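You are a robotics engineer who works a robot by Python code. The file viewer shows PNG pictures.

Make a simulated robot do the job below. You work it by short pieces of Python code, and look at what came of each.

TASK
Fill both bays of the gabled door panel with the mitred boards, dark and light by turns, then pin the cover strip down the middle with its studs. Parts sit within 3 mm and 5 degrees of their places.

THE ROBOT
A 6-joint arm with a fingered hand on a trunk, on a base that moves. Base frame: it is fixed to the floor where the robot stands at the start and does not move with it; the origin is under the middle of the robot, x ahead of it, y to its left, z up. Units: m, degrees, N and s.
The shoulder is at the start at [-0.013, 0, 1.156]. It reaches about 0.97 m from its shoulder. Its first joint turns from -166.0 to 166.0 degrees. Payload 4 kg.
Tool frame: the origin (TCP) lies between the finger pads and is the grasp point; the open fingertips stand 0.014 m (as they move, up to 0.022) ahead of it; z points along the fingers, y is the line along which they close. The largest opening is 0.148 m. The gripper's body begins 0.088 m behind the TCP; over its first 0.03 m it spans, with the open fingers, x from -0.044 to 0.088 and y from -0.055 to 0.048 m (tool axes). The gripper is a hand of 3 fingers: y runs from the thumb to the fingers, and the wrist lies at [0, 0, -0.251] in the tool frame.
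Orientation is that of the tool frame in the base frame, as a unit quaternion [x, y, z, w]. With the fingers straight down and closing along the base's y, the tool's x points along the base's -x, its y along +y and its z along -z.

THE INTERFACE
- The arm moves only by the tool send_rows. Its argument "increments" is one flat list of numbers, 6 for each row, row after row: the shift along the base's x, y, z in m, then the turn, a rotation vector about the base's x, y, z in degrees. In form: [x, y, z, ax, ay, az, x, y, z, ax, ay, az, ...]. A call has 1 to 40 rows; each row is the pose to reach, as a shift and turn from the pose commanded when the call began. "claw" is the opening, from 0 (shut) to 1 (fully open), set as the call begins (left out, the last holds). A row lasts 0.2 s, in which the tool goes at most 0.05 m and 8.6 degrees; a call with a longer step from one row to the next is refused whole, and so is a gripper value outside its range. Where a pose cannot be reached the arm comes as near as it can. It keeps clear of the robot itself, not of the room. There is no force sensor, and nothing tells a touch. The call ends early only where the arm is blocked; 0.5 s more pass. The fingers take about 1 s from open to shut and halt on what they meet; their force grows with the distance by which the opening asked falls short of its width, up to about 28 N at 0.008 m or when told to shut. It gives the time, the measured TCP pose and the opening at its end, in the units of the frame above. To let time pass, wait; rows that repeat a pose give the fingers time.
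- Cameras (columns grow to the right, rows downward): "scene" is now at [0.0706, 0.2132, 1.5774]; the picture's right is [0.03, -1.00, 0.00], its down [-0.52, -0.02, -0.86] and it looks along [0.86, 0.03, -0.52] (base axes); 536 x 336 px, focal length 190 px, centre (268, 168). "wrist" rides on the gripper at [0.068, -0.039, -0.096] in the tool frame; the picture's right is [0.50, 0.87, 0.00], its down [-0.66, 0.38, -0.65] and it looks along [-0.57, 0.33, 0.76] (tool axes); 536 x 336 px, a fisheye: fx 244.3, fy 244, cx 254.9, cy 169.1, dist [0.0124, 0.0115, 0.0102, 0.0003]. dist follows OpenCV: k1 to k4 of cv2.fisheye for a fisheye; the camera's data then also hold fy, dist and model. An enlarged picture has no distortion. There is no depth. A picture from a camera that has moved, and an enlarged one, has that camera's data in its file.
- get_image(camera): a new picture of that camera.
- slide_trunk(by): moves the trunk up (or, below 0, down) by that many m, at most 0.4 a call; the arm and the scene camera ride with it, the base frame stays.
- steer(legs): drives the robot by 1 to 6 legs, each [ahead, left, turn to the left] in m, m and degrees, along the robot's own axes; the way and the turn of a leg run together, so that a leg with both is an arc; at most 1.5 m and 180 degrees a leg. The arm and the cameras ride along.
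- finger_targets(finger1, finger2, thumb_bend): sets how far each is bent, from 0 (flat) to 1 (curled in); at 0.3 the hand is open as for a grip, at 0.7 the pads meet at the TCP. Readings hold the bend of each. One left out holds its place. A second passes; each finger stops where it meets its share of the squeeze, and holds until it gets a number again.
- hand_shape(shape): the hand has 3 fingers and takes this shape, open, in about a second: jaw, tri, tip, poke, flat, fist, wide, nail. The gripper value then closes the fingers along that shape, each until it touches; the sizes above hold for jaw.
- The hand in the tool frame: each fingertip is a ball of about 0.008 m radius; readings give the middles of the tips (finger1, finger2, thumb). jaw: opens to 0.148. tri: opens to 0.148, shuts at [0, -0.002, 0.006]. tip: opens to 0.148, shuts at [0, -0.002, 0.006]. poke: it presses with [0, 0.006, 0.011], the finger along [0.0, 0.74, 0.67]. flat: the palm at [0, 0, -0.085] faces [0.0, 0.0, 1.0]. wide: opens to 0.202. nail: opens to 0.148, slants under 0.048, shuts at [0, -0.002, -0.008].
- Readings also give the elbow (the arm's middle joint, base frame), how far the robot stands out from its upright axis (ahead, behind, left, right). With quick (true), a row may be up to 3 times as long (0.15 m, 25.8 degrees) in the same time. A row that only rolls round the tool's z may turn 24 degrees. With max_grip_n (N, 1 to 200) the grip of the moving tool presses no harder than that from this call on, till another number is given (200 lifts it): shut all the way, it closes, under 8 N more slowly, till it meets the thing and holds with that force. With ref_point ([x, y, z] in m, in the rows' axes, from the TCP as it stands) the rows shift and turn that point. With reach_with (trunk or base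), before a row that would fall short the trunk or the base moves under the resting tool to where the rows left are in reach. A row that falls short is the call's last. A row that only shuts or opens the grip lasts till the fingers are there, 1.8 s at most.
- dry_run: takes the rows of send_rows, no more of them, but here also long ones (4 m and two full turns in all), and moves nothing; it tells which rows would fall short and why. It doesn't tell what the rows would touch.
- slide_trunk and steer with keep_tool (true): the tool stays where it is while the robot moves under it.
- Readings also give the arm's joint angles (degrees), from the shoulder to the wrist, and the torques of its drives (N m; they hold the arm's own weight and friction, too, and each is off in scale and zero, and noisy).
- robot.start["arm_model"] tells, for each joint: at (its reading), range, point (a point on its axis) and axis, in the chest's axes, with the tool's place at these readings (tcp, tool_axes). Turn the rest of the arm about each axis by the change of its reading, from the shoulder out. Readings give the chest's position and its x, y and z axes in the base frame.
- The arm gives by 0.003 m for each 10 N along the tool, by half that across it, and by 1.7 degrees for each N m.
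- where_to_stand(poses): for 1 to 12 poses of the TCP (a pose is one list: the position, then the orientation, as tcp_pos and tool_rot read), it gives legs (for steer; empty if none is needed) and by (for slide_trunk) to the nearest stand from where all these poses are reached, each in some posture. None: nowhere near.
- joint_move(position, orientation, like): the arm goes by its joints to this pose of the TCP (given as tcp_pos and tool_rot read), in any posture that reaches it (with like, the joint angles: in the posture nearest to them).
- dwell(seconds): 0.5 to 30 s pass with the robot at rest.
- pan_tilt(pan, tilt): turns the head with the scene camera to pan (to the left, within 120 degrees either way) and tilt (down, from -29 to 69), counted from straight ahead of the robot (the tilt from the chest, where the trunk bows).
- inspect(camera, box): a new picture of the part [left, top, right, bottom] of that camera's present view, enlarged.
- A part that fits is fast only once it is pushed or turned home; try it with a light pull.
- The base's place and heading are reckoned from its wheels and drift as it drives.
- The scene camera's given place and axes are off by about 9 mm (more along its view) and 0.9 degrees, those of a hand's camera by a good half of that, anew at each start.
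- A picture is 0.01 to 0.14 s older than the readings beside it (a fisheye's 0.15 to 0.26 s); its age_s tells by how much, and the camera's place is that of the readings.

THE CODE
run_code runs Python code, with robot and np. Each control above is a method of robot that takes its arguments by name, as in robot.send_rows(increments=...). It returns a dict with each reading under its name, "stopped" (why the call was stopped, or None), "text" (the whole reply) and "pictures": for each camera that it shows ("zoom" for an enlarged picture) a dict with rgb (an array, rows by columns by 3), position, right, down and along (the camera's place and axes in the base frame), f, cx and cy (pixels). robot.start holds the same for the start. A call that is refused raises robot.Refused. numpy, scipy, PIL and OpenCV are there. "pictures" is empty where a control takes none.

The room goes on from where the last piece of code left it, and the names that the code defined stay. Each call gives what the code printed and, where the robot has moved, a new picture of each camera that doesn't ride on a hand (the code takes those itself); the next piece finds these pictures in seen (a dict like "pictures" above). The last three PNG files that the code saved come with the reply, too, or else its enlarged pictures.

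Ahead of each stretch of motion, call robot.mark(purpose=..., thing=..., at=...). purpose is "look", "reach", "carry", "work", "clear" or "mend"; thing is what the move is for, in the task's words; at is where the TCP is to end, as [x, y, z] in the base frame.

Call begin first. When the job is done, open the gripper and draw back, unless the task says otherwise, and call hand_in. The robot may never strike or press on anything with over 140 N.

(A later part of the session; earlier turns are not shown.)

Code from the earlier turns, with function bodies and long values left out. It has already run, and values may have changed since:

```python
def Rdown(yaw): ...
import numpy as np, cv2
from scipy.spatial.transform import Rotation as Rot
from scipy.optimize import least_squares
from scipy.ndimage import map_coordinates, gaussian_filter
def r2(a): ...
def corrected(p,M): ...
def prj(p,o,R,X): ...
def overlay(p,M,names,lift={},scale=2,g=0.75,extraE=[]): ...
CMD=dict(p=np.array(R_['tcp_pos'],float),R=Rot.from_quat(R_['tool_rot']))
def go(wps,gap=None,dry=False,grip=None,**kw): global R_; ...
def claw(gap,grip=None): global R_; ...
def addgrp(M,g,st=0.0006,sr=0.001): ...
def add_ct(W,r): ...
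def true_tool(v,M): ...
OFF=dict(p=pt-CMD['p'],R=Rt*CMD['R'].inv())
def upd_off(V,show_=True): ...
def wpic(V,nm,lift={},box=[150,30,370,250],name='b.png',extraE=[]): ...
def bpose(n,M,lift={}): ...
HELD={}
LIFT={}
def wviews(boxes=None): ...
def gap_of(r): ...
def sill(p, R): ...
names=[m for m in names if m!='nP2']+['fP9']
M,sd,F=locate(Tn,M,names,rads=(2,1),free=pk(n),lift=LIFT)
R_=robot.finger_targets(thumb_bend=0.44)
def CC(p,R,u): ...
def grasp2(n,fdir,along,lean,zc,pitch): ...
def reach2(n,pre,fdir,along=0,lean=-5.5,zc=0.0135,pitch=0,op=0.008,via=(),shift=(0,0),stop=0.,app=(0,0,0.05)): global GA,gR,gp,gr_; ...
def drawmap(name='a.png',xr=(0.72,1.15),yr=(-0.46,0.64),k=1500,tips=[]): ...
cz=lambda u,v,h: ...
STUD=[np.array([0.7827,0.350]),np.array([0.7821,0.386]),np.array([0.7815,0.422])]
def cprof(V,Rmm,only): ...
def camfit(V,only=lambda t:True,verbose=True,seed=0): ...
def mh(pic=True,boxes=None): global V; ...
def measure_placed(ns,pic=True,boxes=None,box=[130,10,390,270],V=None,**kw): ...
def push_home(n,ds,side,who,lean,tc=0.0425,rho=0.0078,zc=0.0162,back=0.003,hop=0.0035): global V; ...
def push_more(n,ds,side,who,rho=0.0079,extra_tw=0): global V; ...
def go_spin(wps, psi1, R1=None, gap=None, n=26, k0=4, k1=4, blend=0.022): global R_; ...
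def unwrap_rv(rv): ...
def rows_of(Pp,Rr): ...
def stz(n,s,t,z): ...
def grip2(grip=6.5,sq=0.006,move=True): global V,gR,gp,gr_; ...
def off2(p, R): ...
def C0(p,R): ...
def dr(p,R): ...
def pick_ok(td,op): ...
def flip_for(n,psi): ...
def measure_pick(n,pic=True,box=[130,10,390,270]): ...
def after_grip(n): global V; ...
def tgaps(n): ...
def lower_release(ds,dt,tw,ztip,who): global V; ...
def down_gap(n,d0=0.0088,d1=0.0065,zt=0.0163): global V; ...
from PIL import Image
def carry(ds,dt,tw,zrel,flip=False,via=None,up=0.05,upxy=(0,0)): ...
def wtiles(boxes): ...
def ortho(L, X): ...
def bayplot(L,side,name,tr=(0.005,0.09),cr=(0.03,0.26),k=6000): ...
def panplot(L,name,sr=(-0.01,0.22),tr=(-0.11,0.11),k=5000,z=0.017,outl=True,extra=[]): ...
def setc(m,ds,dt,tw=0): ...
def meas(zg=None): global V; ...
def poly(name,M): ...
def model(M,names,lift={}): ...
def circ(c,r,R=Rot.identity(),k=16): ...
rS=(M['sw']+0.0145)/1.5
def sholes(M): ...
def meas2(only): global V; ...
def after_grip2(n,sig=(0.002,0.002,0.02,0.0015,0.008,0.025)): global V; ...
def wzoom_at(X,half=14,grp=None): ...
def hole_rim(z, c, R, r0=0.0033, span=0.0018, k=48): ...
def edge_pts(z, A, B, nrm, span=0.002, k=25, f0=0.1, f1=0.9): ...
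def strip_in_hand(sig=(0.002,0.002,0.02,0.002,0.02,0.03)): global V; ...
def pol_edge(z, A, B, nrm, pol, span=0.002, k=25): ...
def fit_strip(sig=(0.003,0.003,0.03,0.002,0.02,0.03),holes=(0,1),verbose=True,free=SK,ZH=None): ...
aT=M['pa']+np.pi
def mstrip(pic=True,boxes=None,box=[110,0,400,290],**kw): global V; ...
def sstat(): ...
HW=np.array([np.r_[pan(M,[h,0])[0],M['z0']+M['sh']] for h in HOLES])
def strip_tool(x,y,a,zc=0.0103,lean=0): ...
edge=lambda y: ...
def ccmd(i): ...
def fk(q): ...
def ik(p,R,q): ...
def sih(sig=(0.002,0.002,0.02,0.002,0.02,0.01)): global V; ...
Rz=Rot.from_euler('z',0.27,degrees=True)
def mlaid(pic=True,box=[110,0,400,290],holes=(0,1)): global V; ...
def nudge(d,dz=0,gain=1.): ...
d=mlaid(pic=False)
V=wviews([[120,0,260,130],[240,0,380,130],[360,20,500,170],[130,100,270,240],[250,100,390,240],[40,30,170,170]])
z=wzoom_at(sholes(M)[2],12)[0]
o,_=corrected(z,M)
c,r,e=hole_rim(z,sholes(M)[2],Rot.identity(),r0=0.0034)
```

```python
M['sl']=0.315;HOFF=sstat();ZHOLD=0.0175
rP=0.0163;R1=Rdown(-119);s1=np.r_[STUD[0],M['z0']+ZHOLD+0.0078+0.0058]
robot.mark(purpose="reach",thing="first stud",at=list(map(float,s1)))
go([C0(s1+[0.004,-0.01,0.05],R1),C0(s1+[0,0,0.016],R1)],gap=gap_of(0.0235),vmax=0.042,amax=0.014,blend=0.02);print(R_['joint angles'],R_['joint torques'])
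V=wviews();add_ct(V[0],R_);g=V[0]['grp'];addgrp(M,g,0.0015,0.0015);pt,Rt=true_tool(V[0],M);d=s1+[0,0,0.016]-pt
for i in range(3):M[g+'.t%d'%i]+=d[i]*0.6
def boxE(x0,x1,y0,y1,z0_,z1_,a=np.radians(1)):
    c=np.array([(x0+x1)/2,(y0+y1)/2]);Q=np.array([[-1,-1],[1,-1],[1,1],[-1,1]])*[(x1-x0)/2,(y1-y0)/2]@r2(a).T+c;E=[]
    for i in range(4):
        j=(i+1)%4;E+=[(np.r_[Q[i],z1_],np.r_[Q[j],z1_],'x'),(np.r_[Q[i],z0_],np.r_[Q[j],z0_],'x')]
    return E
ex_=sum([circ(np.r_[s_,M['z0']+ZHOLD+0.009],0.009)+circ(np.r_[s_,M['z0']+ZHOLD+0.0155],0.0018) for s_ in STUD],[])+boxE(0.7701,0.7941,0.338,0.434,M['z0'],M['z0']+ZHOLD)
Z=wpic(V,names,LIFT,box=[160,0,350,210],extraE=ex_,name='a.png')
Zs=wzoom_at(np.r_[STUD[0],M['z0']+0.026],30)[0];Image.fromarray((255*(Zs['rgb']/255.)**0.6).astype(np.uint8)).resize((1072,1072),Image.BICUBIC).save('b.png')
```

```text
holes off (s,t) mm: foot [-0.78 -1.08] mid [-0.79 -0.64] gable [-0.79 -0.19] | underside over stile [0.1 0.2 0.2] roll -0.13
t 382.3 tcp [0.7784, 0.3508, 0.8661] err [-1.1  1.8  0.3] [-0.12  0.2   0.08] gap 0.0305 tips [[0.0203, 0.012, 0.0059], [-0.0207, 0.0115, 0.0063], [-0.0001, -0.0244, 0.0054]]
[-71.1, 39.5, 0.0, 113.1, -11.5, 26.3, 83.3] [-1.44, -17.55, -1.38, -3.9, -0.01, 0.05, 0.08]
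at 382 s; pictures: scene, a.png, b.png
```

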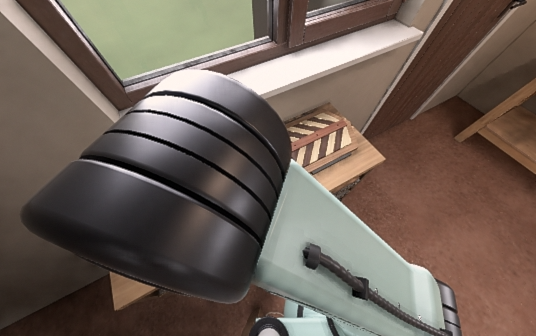

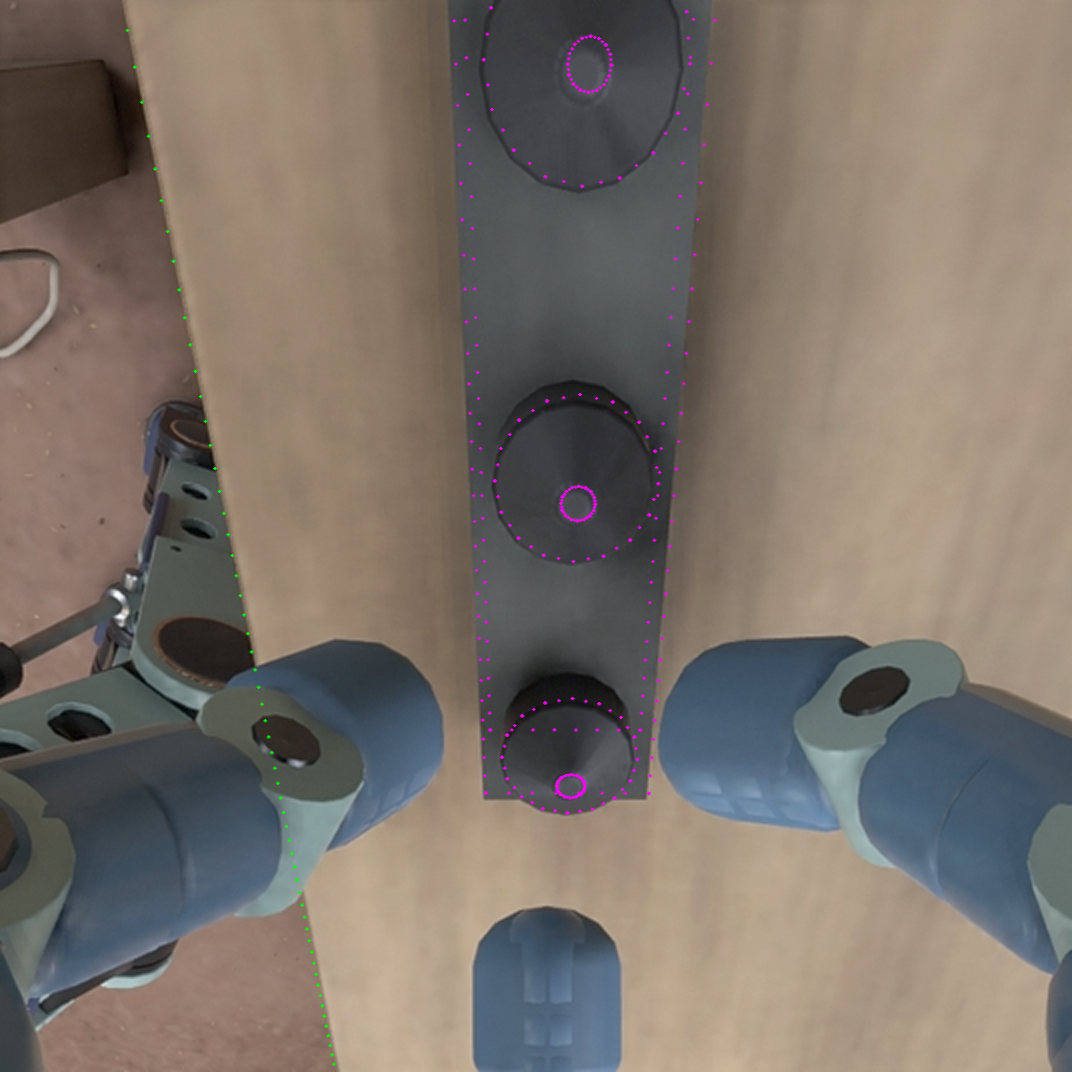

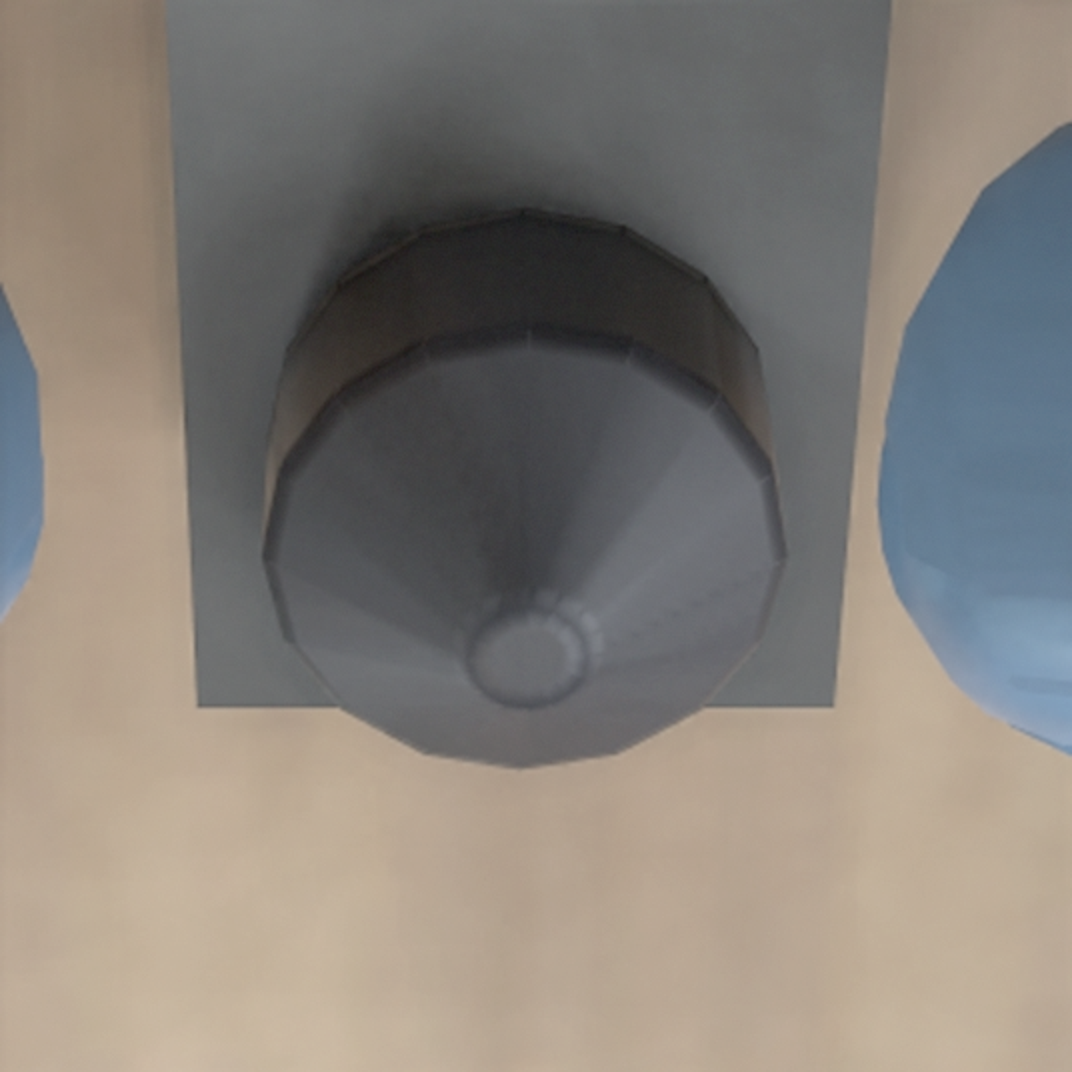

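```python
zb=M['z0']+ZHOLD;a0=np.radians(1)
def vert(c,k,h,r=0.009,ph=0): a=a0+np.pi/2-k*np.pi/8+ph;return np.r_[np.array(c)+r*np.array([np.cos(a),np.sin(a)]),zb+h]
def res(x):
    N=dict(M);N.update({g+'.t%d'%i:x[i] for i in range(3)});hc,ha,ph,hw,he=x[3:8];o,R=corrected(Zs,N);c=STUD[0]
    X=[vert(c,12,hc,ph=ph),vert(c,4,hc,ph=ph),vert(c,8,hc,ph=ph),vert(c,0,hc,ph=ph),vert(c,7,hc,ph=ph),vert(c,9,hc,ph=ph),vert(c,0,0.0003,ph=ph),vert(c,1,0.0003,ph=ph),vert(c,2,0.0003,ph=ph),vert(c,3,0.0003,ph=ph),vert(c,14,0.0003,ph=ph),vert(c,13,0.0003,ph=ph),np.r_[c,zb+ha],np.r_[c+r2(a0)@[-hw,-he],zb],np.r_[c+r2(a0)@[hw,-he],zb]]
    U=np.array([(263,557),(787,553),(522,768),(530,330),(617,752),(428,754),(526,208),(622,226),(706,277),(759,347),(338,285),(287,350),(528,658),(198,706),(834,706)])/2
    return (prj(Zs,o,R,np.array(X))-U).ravel()
s=least_squares(res,[M[g+'.t0'],M[g+'.t1'],M[g+'.t2'],0.009,0.016,0,0.012,0.012],x_scale=1e-3);print((s.x*1e3).round(2),np.abs(s.fun).max().round(2),[round(M[g+'.t%d'%i]*1e3,2) for i in range(3)])
M.update({g+'.t%d'%i:s.x[i] for i in range(3)});pt,Rt=upd_off(V)
tp=pt+Rt.apply(R_['fingertips']);print('tips rel stud',((tp-np.r_[STUD[0],zb])*1e3).round(1))
ex_=sum([circ(np.r_[s_,zb+s.x[3]],0.009)+circ(np.r_[s_,zb+s.x[4]],0.0018) for s_ in STUD],[])+boxE(0.7701,0.7941,0.338,0.434,M['z0'],zb)
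Z=wpic(V,names,LIFT,box=[160,0,350,210],extraE=ex_,name='a.png')
```

```text
[ 2.61  1.22  0.59  8.21 14.28  8.83 12.06 12.13] 3.09 [np.float64(2.31), np.float64(0.14), np.float64(0.35)]
true [0.7815 0.351  0.8674] off [2.  2.  1.6] [-0.14  0.2   0.07]
tips rel stud [[ 19.1  12.9  23.6]
 [ -1.2 -22.7  23.4]
 [-22.7  12.7  24.2]]
at 382 s; pictures: a.png
```

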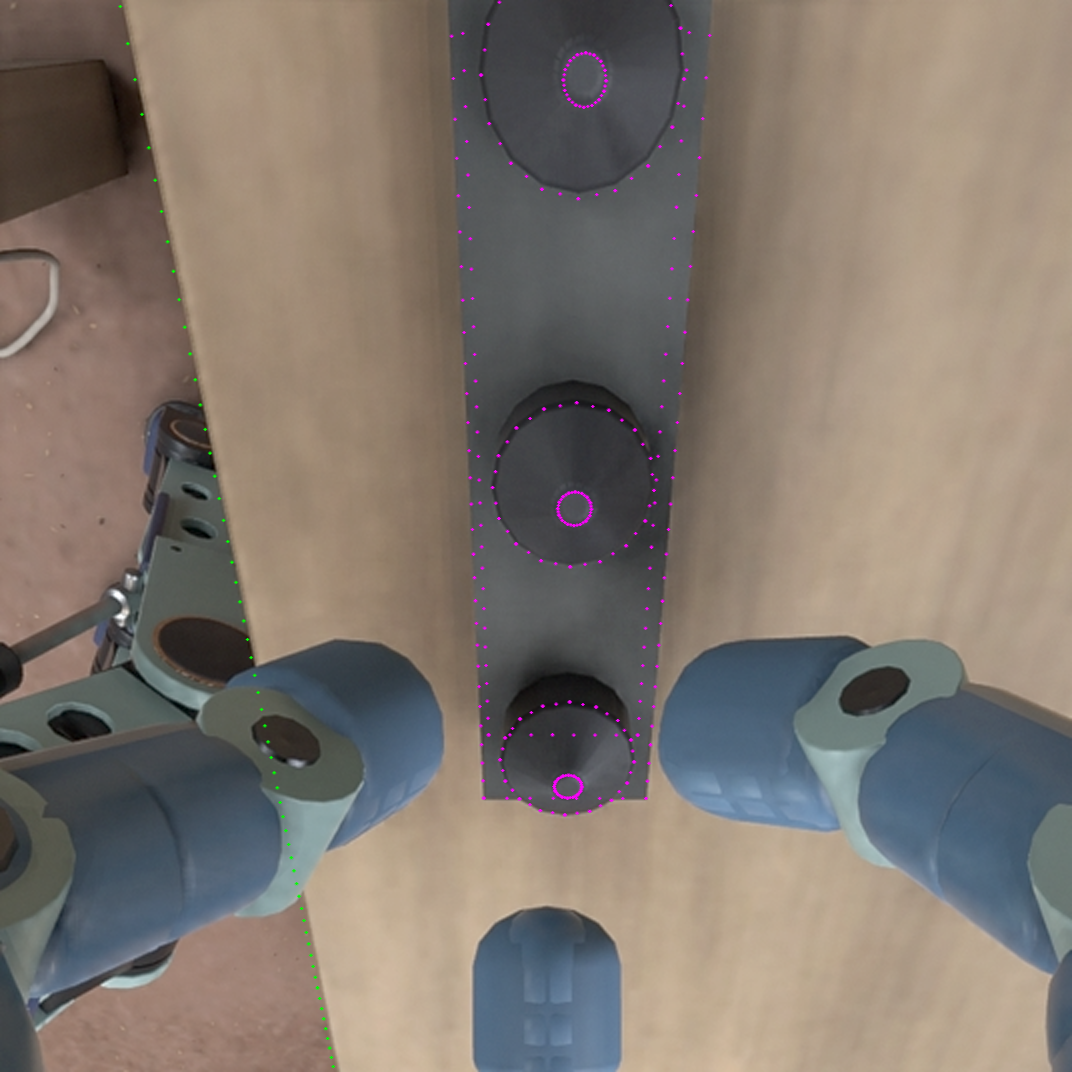

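```python
HC=0.0083;HA=0.0145
def stud_fit(c0,zb0,R0=None,free=(0,1,2),half=30,shank=None,verbose=True,z=None,save=None):
    # fits a stud (underside centre p, tilt) to its outline in a close-up; returns p, R
    z=z or wzoom_at(np.r_[c0,zb0+0.004],half)[0];o,Rc=corrected(z,M);R0=R0 or Rot.identity()
    Ls=[gaussian_filter(np.log(z['rgb'][...,c].astype(float)+12),1.0) for c in range(3)]
    x=np.zeros(5);p0=np.r_[c0,zb0];rm=0.00888
    def curves(x):
        p=p0+x[:3];R=Rot.from_rotvec([x[3],x[4],0])*R0;ol=R.inv().apply(o-p);az=np.arctan2(ol[1],ol[0]);C_=[]
        def arc(r,h,a0,a1,k,w):
            a=az+np.radians(np.linspace(a0,a1,k));P_=np.c_[r*np.cos(a),r*np.sin(a),np.full(k,h)];T=np.c_[-np.sin(a),np.cos(a),0*a];C_.append((p+R.apply(P_),R.apply(T),np.full(k,w)))
        def line(r0_,h0,r1_,h1,k,w):
            for sg in(1,-1):
                a=az+sg*np.arccos(r0_/np.hypot(*ol[:2]));u=np.linspace(0,1,k);r=r0_+(r1_-r0_)*u;P_=np.c_[r*np.cos(a),r*np.sin(a),h0+(h1-h0)*u];T=P_[-1]-P_[0];C_.append((p+R.apply(P_),R.apply(np.tile(T/np.linalg.norm(T),(k,1))),np.full(k,w)))
        arc(rm,HC,92,268,40,1);arc(rm,0.0003,-84,84,40,1);line(rm,0.001,rm,HC-0.001,8,1);arc(rm-0.0002,HC+0.0002,-60,60,20,0.4);arc(0.0020,HA-0.0001,-180,170,24,0.5)
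        if shank: shank(arc,line)
        return [np.concatenate([c[i] for c in C_]) for i in range(3)]
    sig=np.array([0.002,0.002,0.002,0.05,0.05]);mask=np.array([i in free for i in range(5)])
    for span in(0.002,0.001,0.0005,0.0003):
        X,T,W_=curves(x);uv=prj(z,o,Rc,X);tg=prj(z,o,Rc,X+T*1e-4)-uv;tg/=np.linalg.norm(tg,axis=1)[:,None];nn=np.c_[-tg[:,1],tg[:,0]];sc=z['f']/((X-o)@Rc[:,2])
        offs=np.linspace(-span,span,81);P_=uv[:,None]+nn[:,None]*(offs[None]*sc[:,None])[...,None]
        pr=[map_coordinates(L,[P_[...,1]-.5,P_[...,0]-.5],order=1,mode='nearest') for L in Ls];G=sum(np.gradient(q,axis=1)**2 for q in pr)**.5*np.exp(-0.5*(offs/span)**2)
        j=G.argmax(1);U=P_[np.arange(len(j)),j];inside=((uv>4)&(uv<z['rgb'].shape[0]-4)).all(1);ok=inside&((pr[2]-pr[0])[:,30:51].max(1)<0.22)
        def rs(y):
            xx=x.copy();xx[mask]=y;return np.r_[(((prj(z,o,Rc,curves(xx)[0])-U)*nn).sum(1)/sc/0.0001*W_)[ok],y/sig[mask]]
        s=least_squares(rs,x[mask],x_scale=sig[mask]*0.1,loss='cauchy');x[mask]=s.x
    p=p0+x[:3];R=Rot.from_rotvec([x[3],x[4],0])*R0
    if verbose:print('stud fit',(x*[1e3,1e3,1e3,57.3,57.3]).round(2),'n',ok.sum(),'med',np.median(abs(s.fun)).round(2))
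    if save:
        im=cv2.resize((255*(z['rgb']/255.)**0.6).astype(np.uint8),None,fx=2,fy=2,interpolation=cv2.INTER_CUBIC)
        for (u,v),k in zip(prj(z,o,Rc,curves(x)[0])*2-.5,ok):cv2.circle(im,(int(u),int(v)),2,(0,255,0) if k else (255,0,0),-1)
        Image.fromarray(im).save(save)
    return p,R,z
def cam_pred():
    global V
    V=wviews([[130,130,270,290]]);add_ct(V[0],R_);g=V[0]['grp'];addgrp(M,g,0.0015,0.0015);pt,Rt=true_tool(V[0],M);d=CMD['p']+OFF['p']-pt
    for i in range(3):M[g+'.t%d'%i]+=d[i]
    return g
def at_holder(i,save='a.png'):
    g=cam_pred();p,R,z=stud_fit(STUD[i],zb,save=save);d=np.r_[STUD[i],zb]-p
    for k in range(3):M[g+'.t%d'%k]+=d[k]
    pt,Rt=upd_off(V);tp=pt+Rt.apply(R_['fingertips'])-np.r_[STUD[i],zb];print('tips rel stud',(tp*1e3).round(1).tolist(),'centre',(tp.mean(0)*1e3).round(1));return tp
p,R,_=stud_fit(STUD[0],zb,z=Zs,save='c.png')
c=(tp-np.r_[STUD[0],zb]).mean(0);d=-c+[0,0,0.0072];print(d)
go([(CMD['p']+d*[1,1,0.3],CMD['R']),(CMD['p']+d,CMD['R'])],vmax=0.008,amax=0.004,blend=0.002);print(R_['joint torques'])
tp=at_holder(0)
```

```text
stud fit [-0.05  0.36  0.51  0.    0.  ] n 140 med 0.38
[ 0.00160639 -0.00097368 -0.0165324 ]
t 383.6 tcp [0.7806, 0.3473, 0.8494] err [-0.5 -0.7  0.1] [-0.12  0.2   0.18] gap 0.0305 tips [[0.0203, 0.012, 0.0059], [-0.0207, 0.0115, 0.0063], [-0.0001, -0.0244, 0.0054]]
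[-1.87, -17.25, -1.3, -3.41, -0.22, 0.07, 0.14]
stud fit [-1.01  0.4   0.21  0.    0.  ] n 140 med 0.34
true [0.7841 0.3496 0.8507] off [3.  1.6 1.4] [-0.12  0.22  0.09]
tips rel stud [[21.7, 11.6, 6.9], [1.4, -24.1, 6.6], [-20.1, 11.3, 7.5]] centre [ 1.  -0.4  7. ]
at 384 s; pictures: scene, c.png, a.png
```

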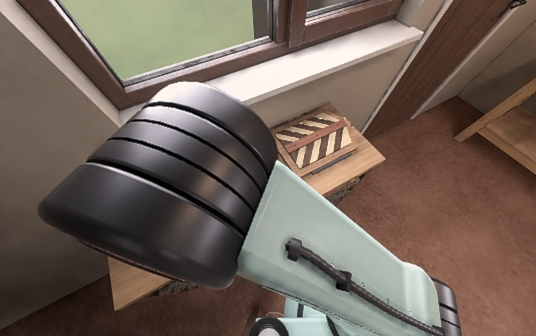

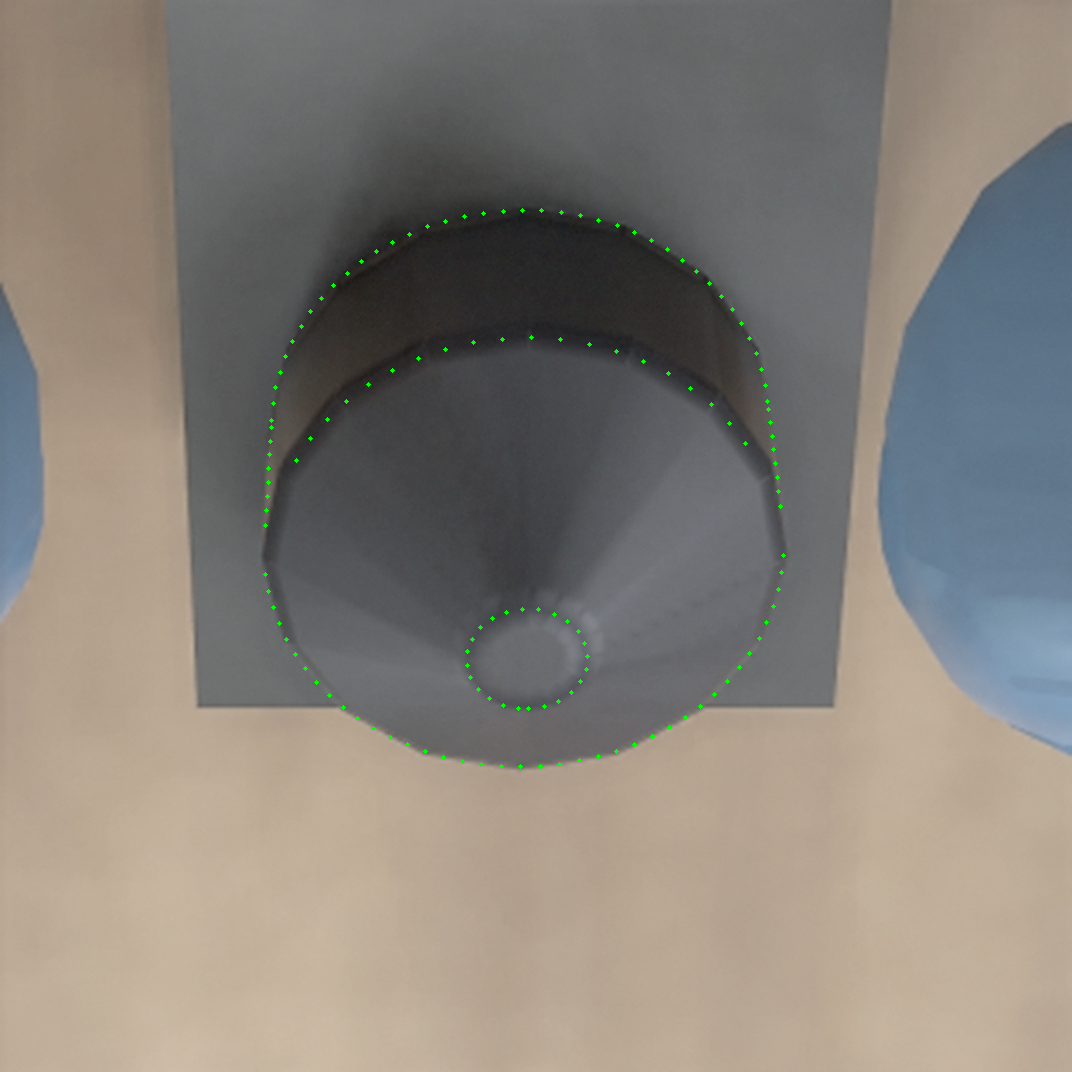

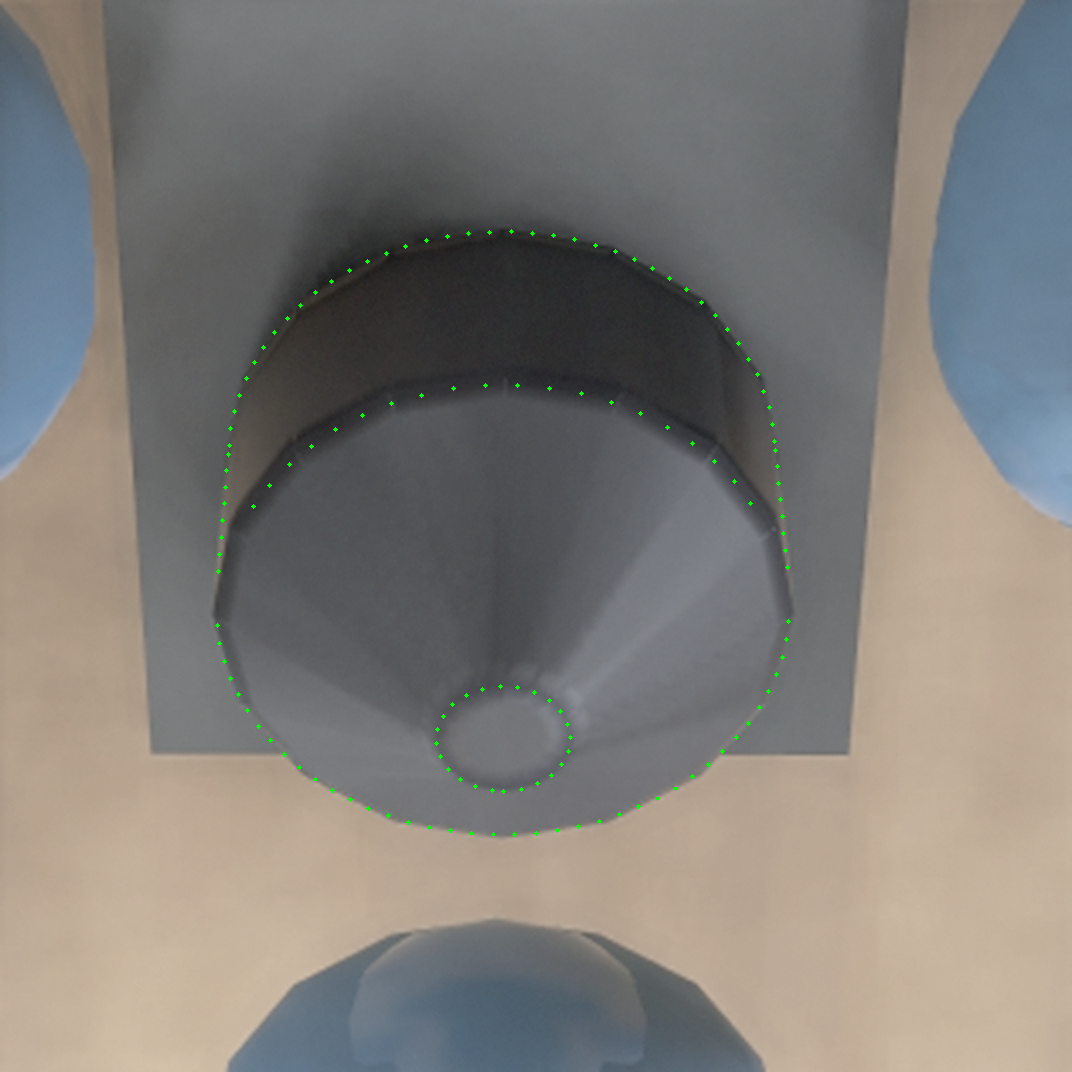

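```python
go([(CMD['p']+[-0.0007,0.0002,-0.0002],CMD['R'])],gap=gap_of(0.011),grip=6,vmax=0.0005,amax=0.001)
claw(gap_of(0.011),grip=6);print(R_['joint torques'])
g=cam_pred();p,R,z=stud_fit(STUD[0],zb,free=(0,1,2,3,4),half=36,save='a.png');pt,Rt=true_tool(V[0],M);tp=pt+Rt.apply(R_['fingertips']);print('tips in stud',(R.inv().apply(tp-p)*1e3).round(1).tolist(),np.hypot(*(R.inv().apply(tp-p)*1e3)[:,:2].T).round(1))
Z=wpic(V,names,LIFT,box=[170,60,340,230],extraE=boxE(0.7701,0.7941,0.338,0.434,M['z0'],zb),name='b.png')
```

```text
t 384.8 tcp [0.7802, 0.3491, 0.8513] err [-0.2  0.9  2.2] [-0.02  0.26  0.18] gap 0.0153 tips [[0.0144, 0.01, 0.0059], [-0.0108, 0.007, 0.0052], [0.0004, -0.0155, 0.0054]]
t 385.1 tcp [0.7802, 0.3491, 0.8513] err [-0.2  0.9  2.2] [-0.02  0.26  0.18] gap 0.0151 tips [[0.0139, 0.0094, 0.007], [-0.0108, 0.007, 0.0052], [0.0004, -0.0155, 0.0054]]
[-1.9, -15.93, -1.31, -3.01, -0.13, 0.29, 0.15]
stud fit [ 1.    0.76 -0.34 -3.27  1.56] n 89 med 0.37
tips in stud [[14.4, 6.3, 6.7], [0.4, -14.2, 7.0], [-13.9, 6.5, 7.6]] [15.8 14.2 15.3]
at 385 s; pictures: scene, a.png, b.png
```

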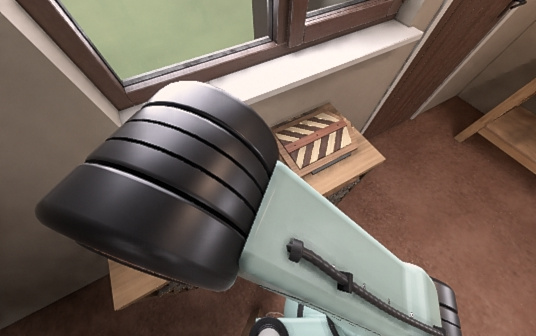

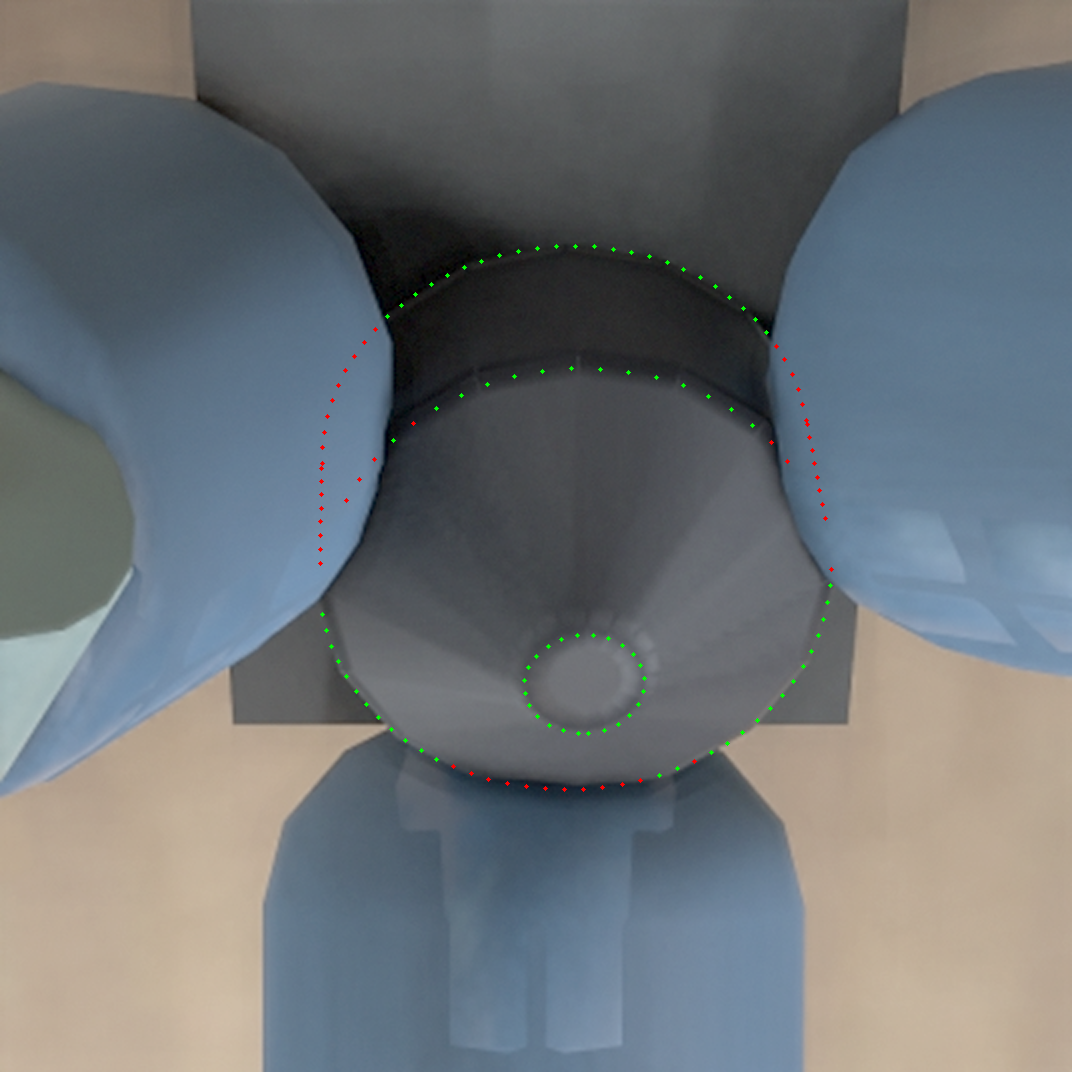

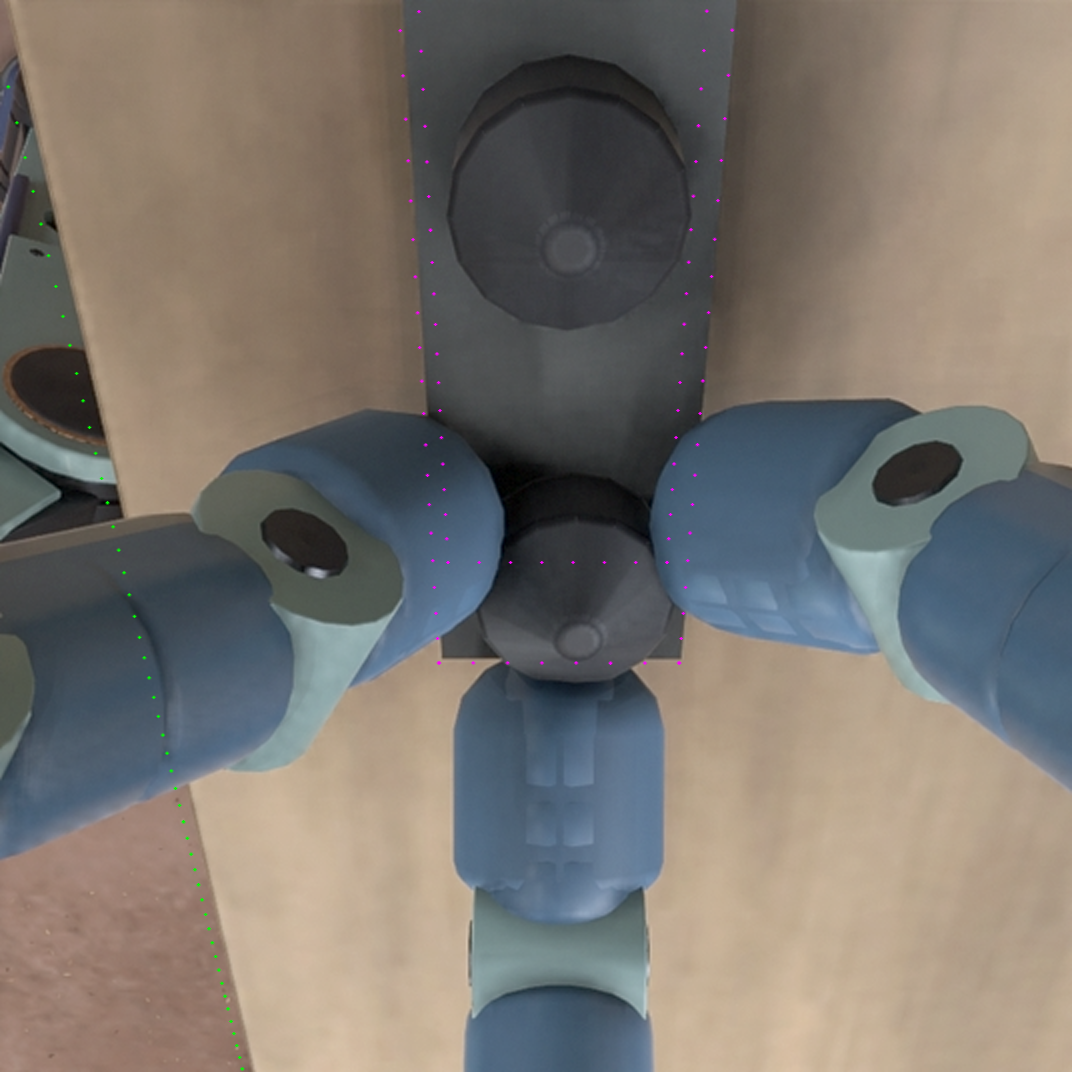

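```python
SH=dict(p=Rt.inv().apply(p-pt),R=Rt.inv()*R)
robot.mark(purpose="carry",thing="first stud",at=list(map(float,HW[2]+[0,0,0.03])))
go([(CMD['p']+[0,0,0.030],CMD['R'])],vmax=0.008,amax=0.003);print(R_['joint torques'])
OFF['p']=np.array([0.0025,0.0016,0.0014])
def stud_in_hand(shank=None,save='a.png',half=42,cam=True):
    if cam:cam_pred()
    pt,Rt=true_tool(V[0],M);p0=pt+Rt.apply(SH['p']);z=wzoom_at(p0-[0,0,0.002],half)[0]
    p,R,z=stud_fit(p0[:2],p0[2],R0=Rt*SH['R'],free=(0,1,2,3,4),z=z,save=save,shank=shank);SH.update(p=Rt.inv().apply(p-pt),R=Rt.inv()*R)
    tp=R.inv().apply(pt+Rt.apply(R_['fingertips'])-p)*1e3;print('in hand',(SH['p']*1e3).round(2),'axis',np.degrees(R.apply([0,0,1])[:2]).round(2),'tips z',tp[:,2].round(1),'r',np.hypot(*tp[:,:2].T).round(1));return p,R,z
p,R,z=stud_in_hand()
Z=wpic(V,names,LIFT,box=[170,60,340,230],extraE=boxE(0.7701,0.7941,0.338,0.434,M['z0'],zb),name='b.png')
```

```text
t 386.9 tcp [0.7795, 0.349, 0.8802] err [-0.9  0.8  1.1] [-0.12  0.2   0.18] gap 0.014 tips [[0.0137, 0.0093, 0.0062], [-0.011, 0.0059, 0.0043], [-0.0003, -0.0142, 0.006]]
[-2.22, -17.23, -1.26, -4.04, -0.15, 0.11, 0.16]
stud fit [-0.04 -0.05 -0.29 -1.19  0.09] n 81 med 0.25
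in hand [ 0.92 -0.17 13.28] axis [1.79 4.62] tips z [8.  7.9 7.3] r [15.5 14.  14. ]
at 387 s; pictures: scene, a.png, b.png
```

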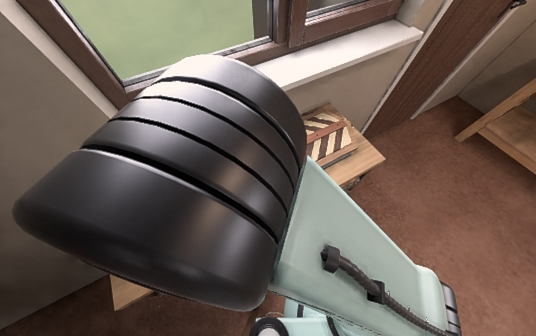

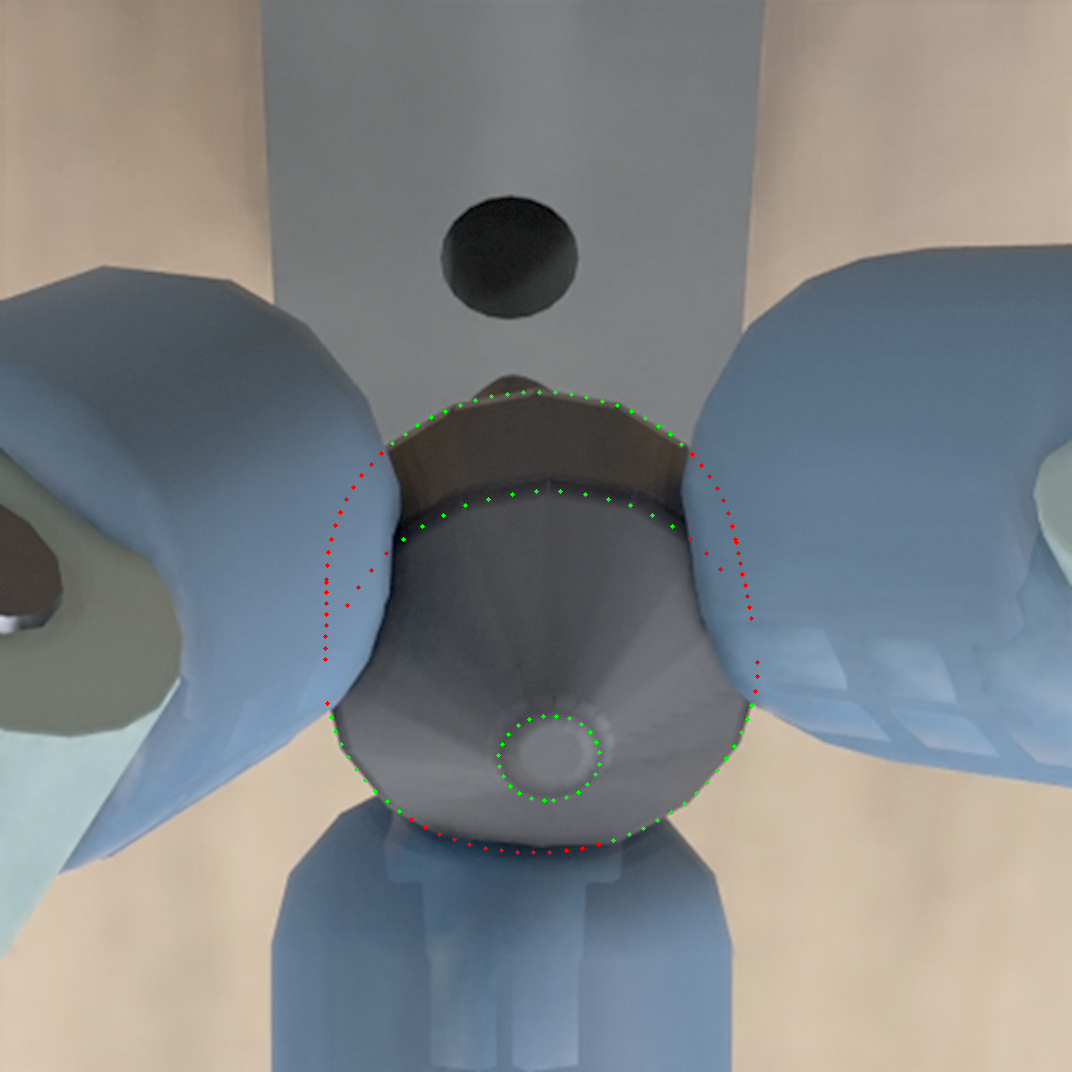

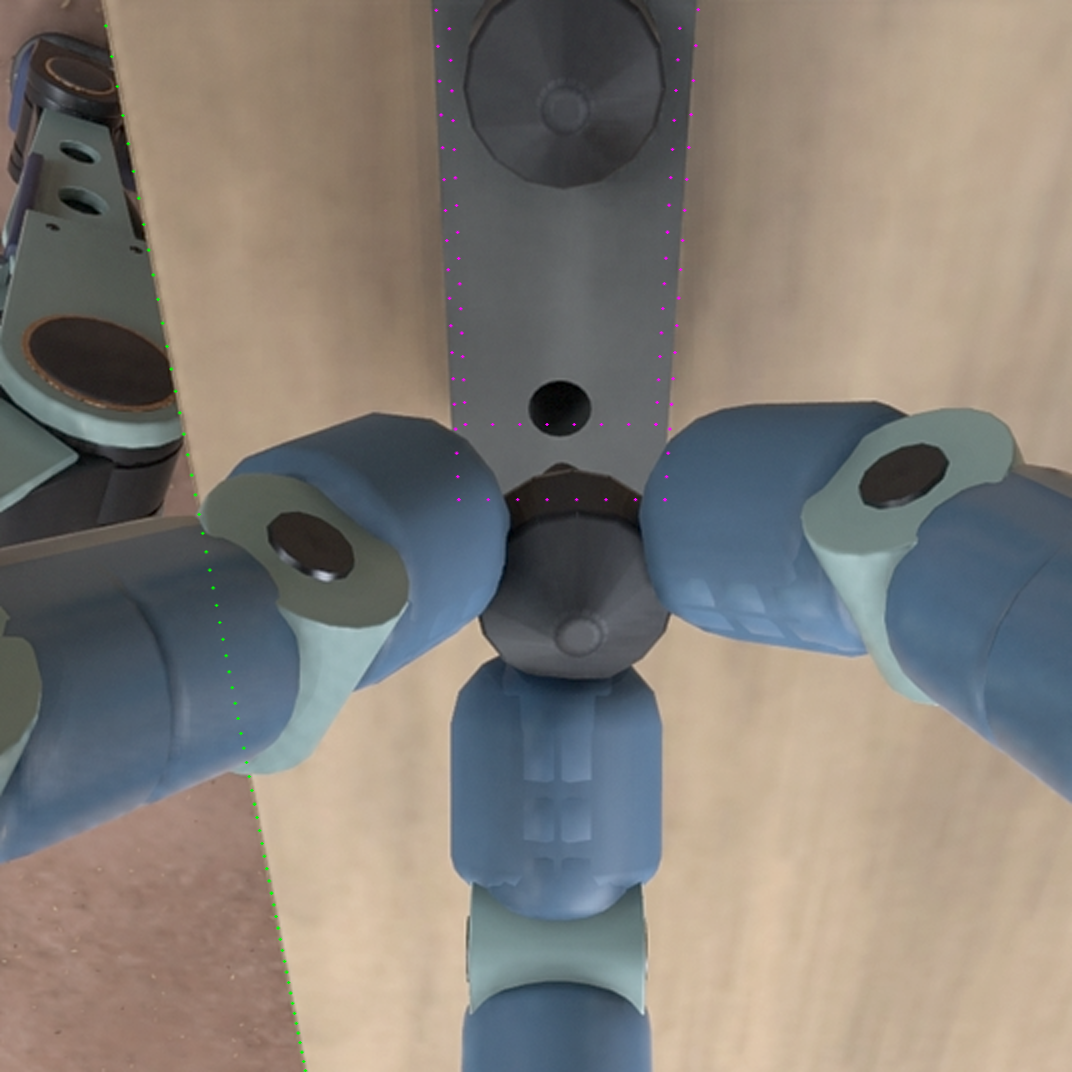

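```python
o,Rc=corrected(z,M);Ls_=np.arange(0.008,0.025,0.0001);uv=prj(z,o,Rc,p-R.apply([0,0,1])*Ls_[:,None]);e=np.linalg.norm(uv-np.array([513,376])/2,axis=1);print(Ls_[e.argmin()],e.min(),uv[e.argmin()]*2)
LS=min(Ls_[e.argmin()],0.0172)
def stud_tool(tip,psi):
    # hand pose with the stud upright and its point at tip
    R0=Rdown(psi);ax=(R0*SH['R']).apply([0,0,1]);v=np.cross(ax,[0,0,1]);Rt=Rot.from_rotvec(v/max(np.linalg.norm(v),1e-9)*np.arcsin(np.linalg.norm(v)))*R0
    return np.array(tip)+[0,0,LS]-Rt.apply(SH['p']),Rt
HS=sholes(M)[::-1].copy();HS[:,2]=M['z0']+M['sh']+M['st'];print(HS)
ph,Rh=stud_tool(HS[2]+[0,0,0.006],-119);print(ph,sill(ph,Rh),Rh.apply([0,0,-1]))
w=[(np.array([0.82,0.2,0.905]),CMD['R']),C0(ph+[-0.012,0.035,0.018],Rh),C0(ph,Rh)]
go(w,vmax=0.042,amax=0.012,blend=0.03)
def at_hole(i,save='a.png'):
    global V
    V=wviews([[120,0,260,130],[240,0,380,130],[360,20,500,170],[130,130,270,290],[250,130,390,290],[40,30,170,170]]);add_ct(V[0],R_);camfit(V,lambda t:not t.startswith('strip'));pt,Rt=upd_off(V)
    p,R,z=stud_in_hand(cam=False,save=save);tip=p-R.apply([0,0,LS]);print('point rel strip hole (model)',((tip-HS[i])*1e3).round(2));return p,R,z,tip
p,R,z,tip=at_hole(2)
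Z=wpic(V,names,LIFT,box=[110,0,400,290],extraE=sum([circ(c,0.0034) for c in HS],[]),name='b.png')
```

```text
0.019199999999999932 0.5603452615082407 [514.10394924 375.80701471]
[[ 0.97200509 -0.13285481  0.8569227 ]
 [ 0.9744692  -0.24807846  0.8569227 ]
 [ 0.97693331 -0.36330211  0.8569227 ]]
[ 0.97626793 -0.36521909  0.89328153] [0.116, 0.117] [-0.02787884 -0.0776457   0.99659115]
t 391.6 tcp [0.9752, -0.3651, 0.8938] err [-0.8  0.3  2.1] [-0.08  0.05 -0.02] gap 0.0136 tips [[0.0133, 0.0105, 0.0062], [-0.011, 0.0059, 0.0043], [-0.0003, -0.0142, 0.006]]
camfit pts 622 score 0.549 -> 0.781 [0.84 0.26 1.16 0.07 0.06 0.15]
true [ 0.9758 -0.364   0.895 ] off [-0.2  1.4  3.3] [0.05 0.   0.01]
stud fit [ 0.53 -0.55 -0.95 -0.23 -0.08] n 77 med 0.27
in hand [ 0.62  0.57 14.2 ] axis [-0.08  0.17] tips z [8.9 8.8 8.3] r [15.6 13.6 14.7]
point rel strip hole (model) [0.08 0.64 6.72]
at 392 s; pictures: scene, a.png, b.png
```

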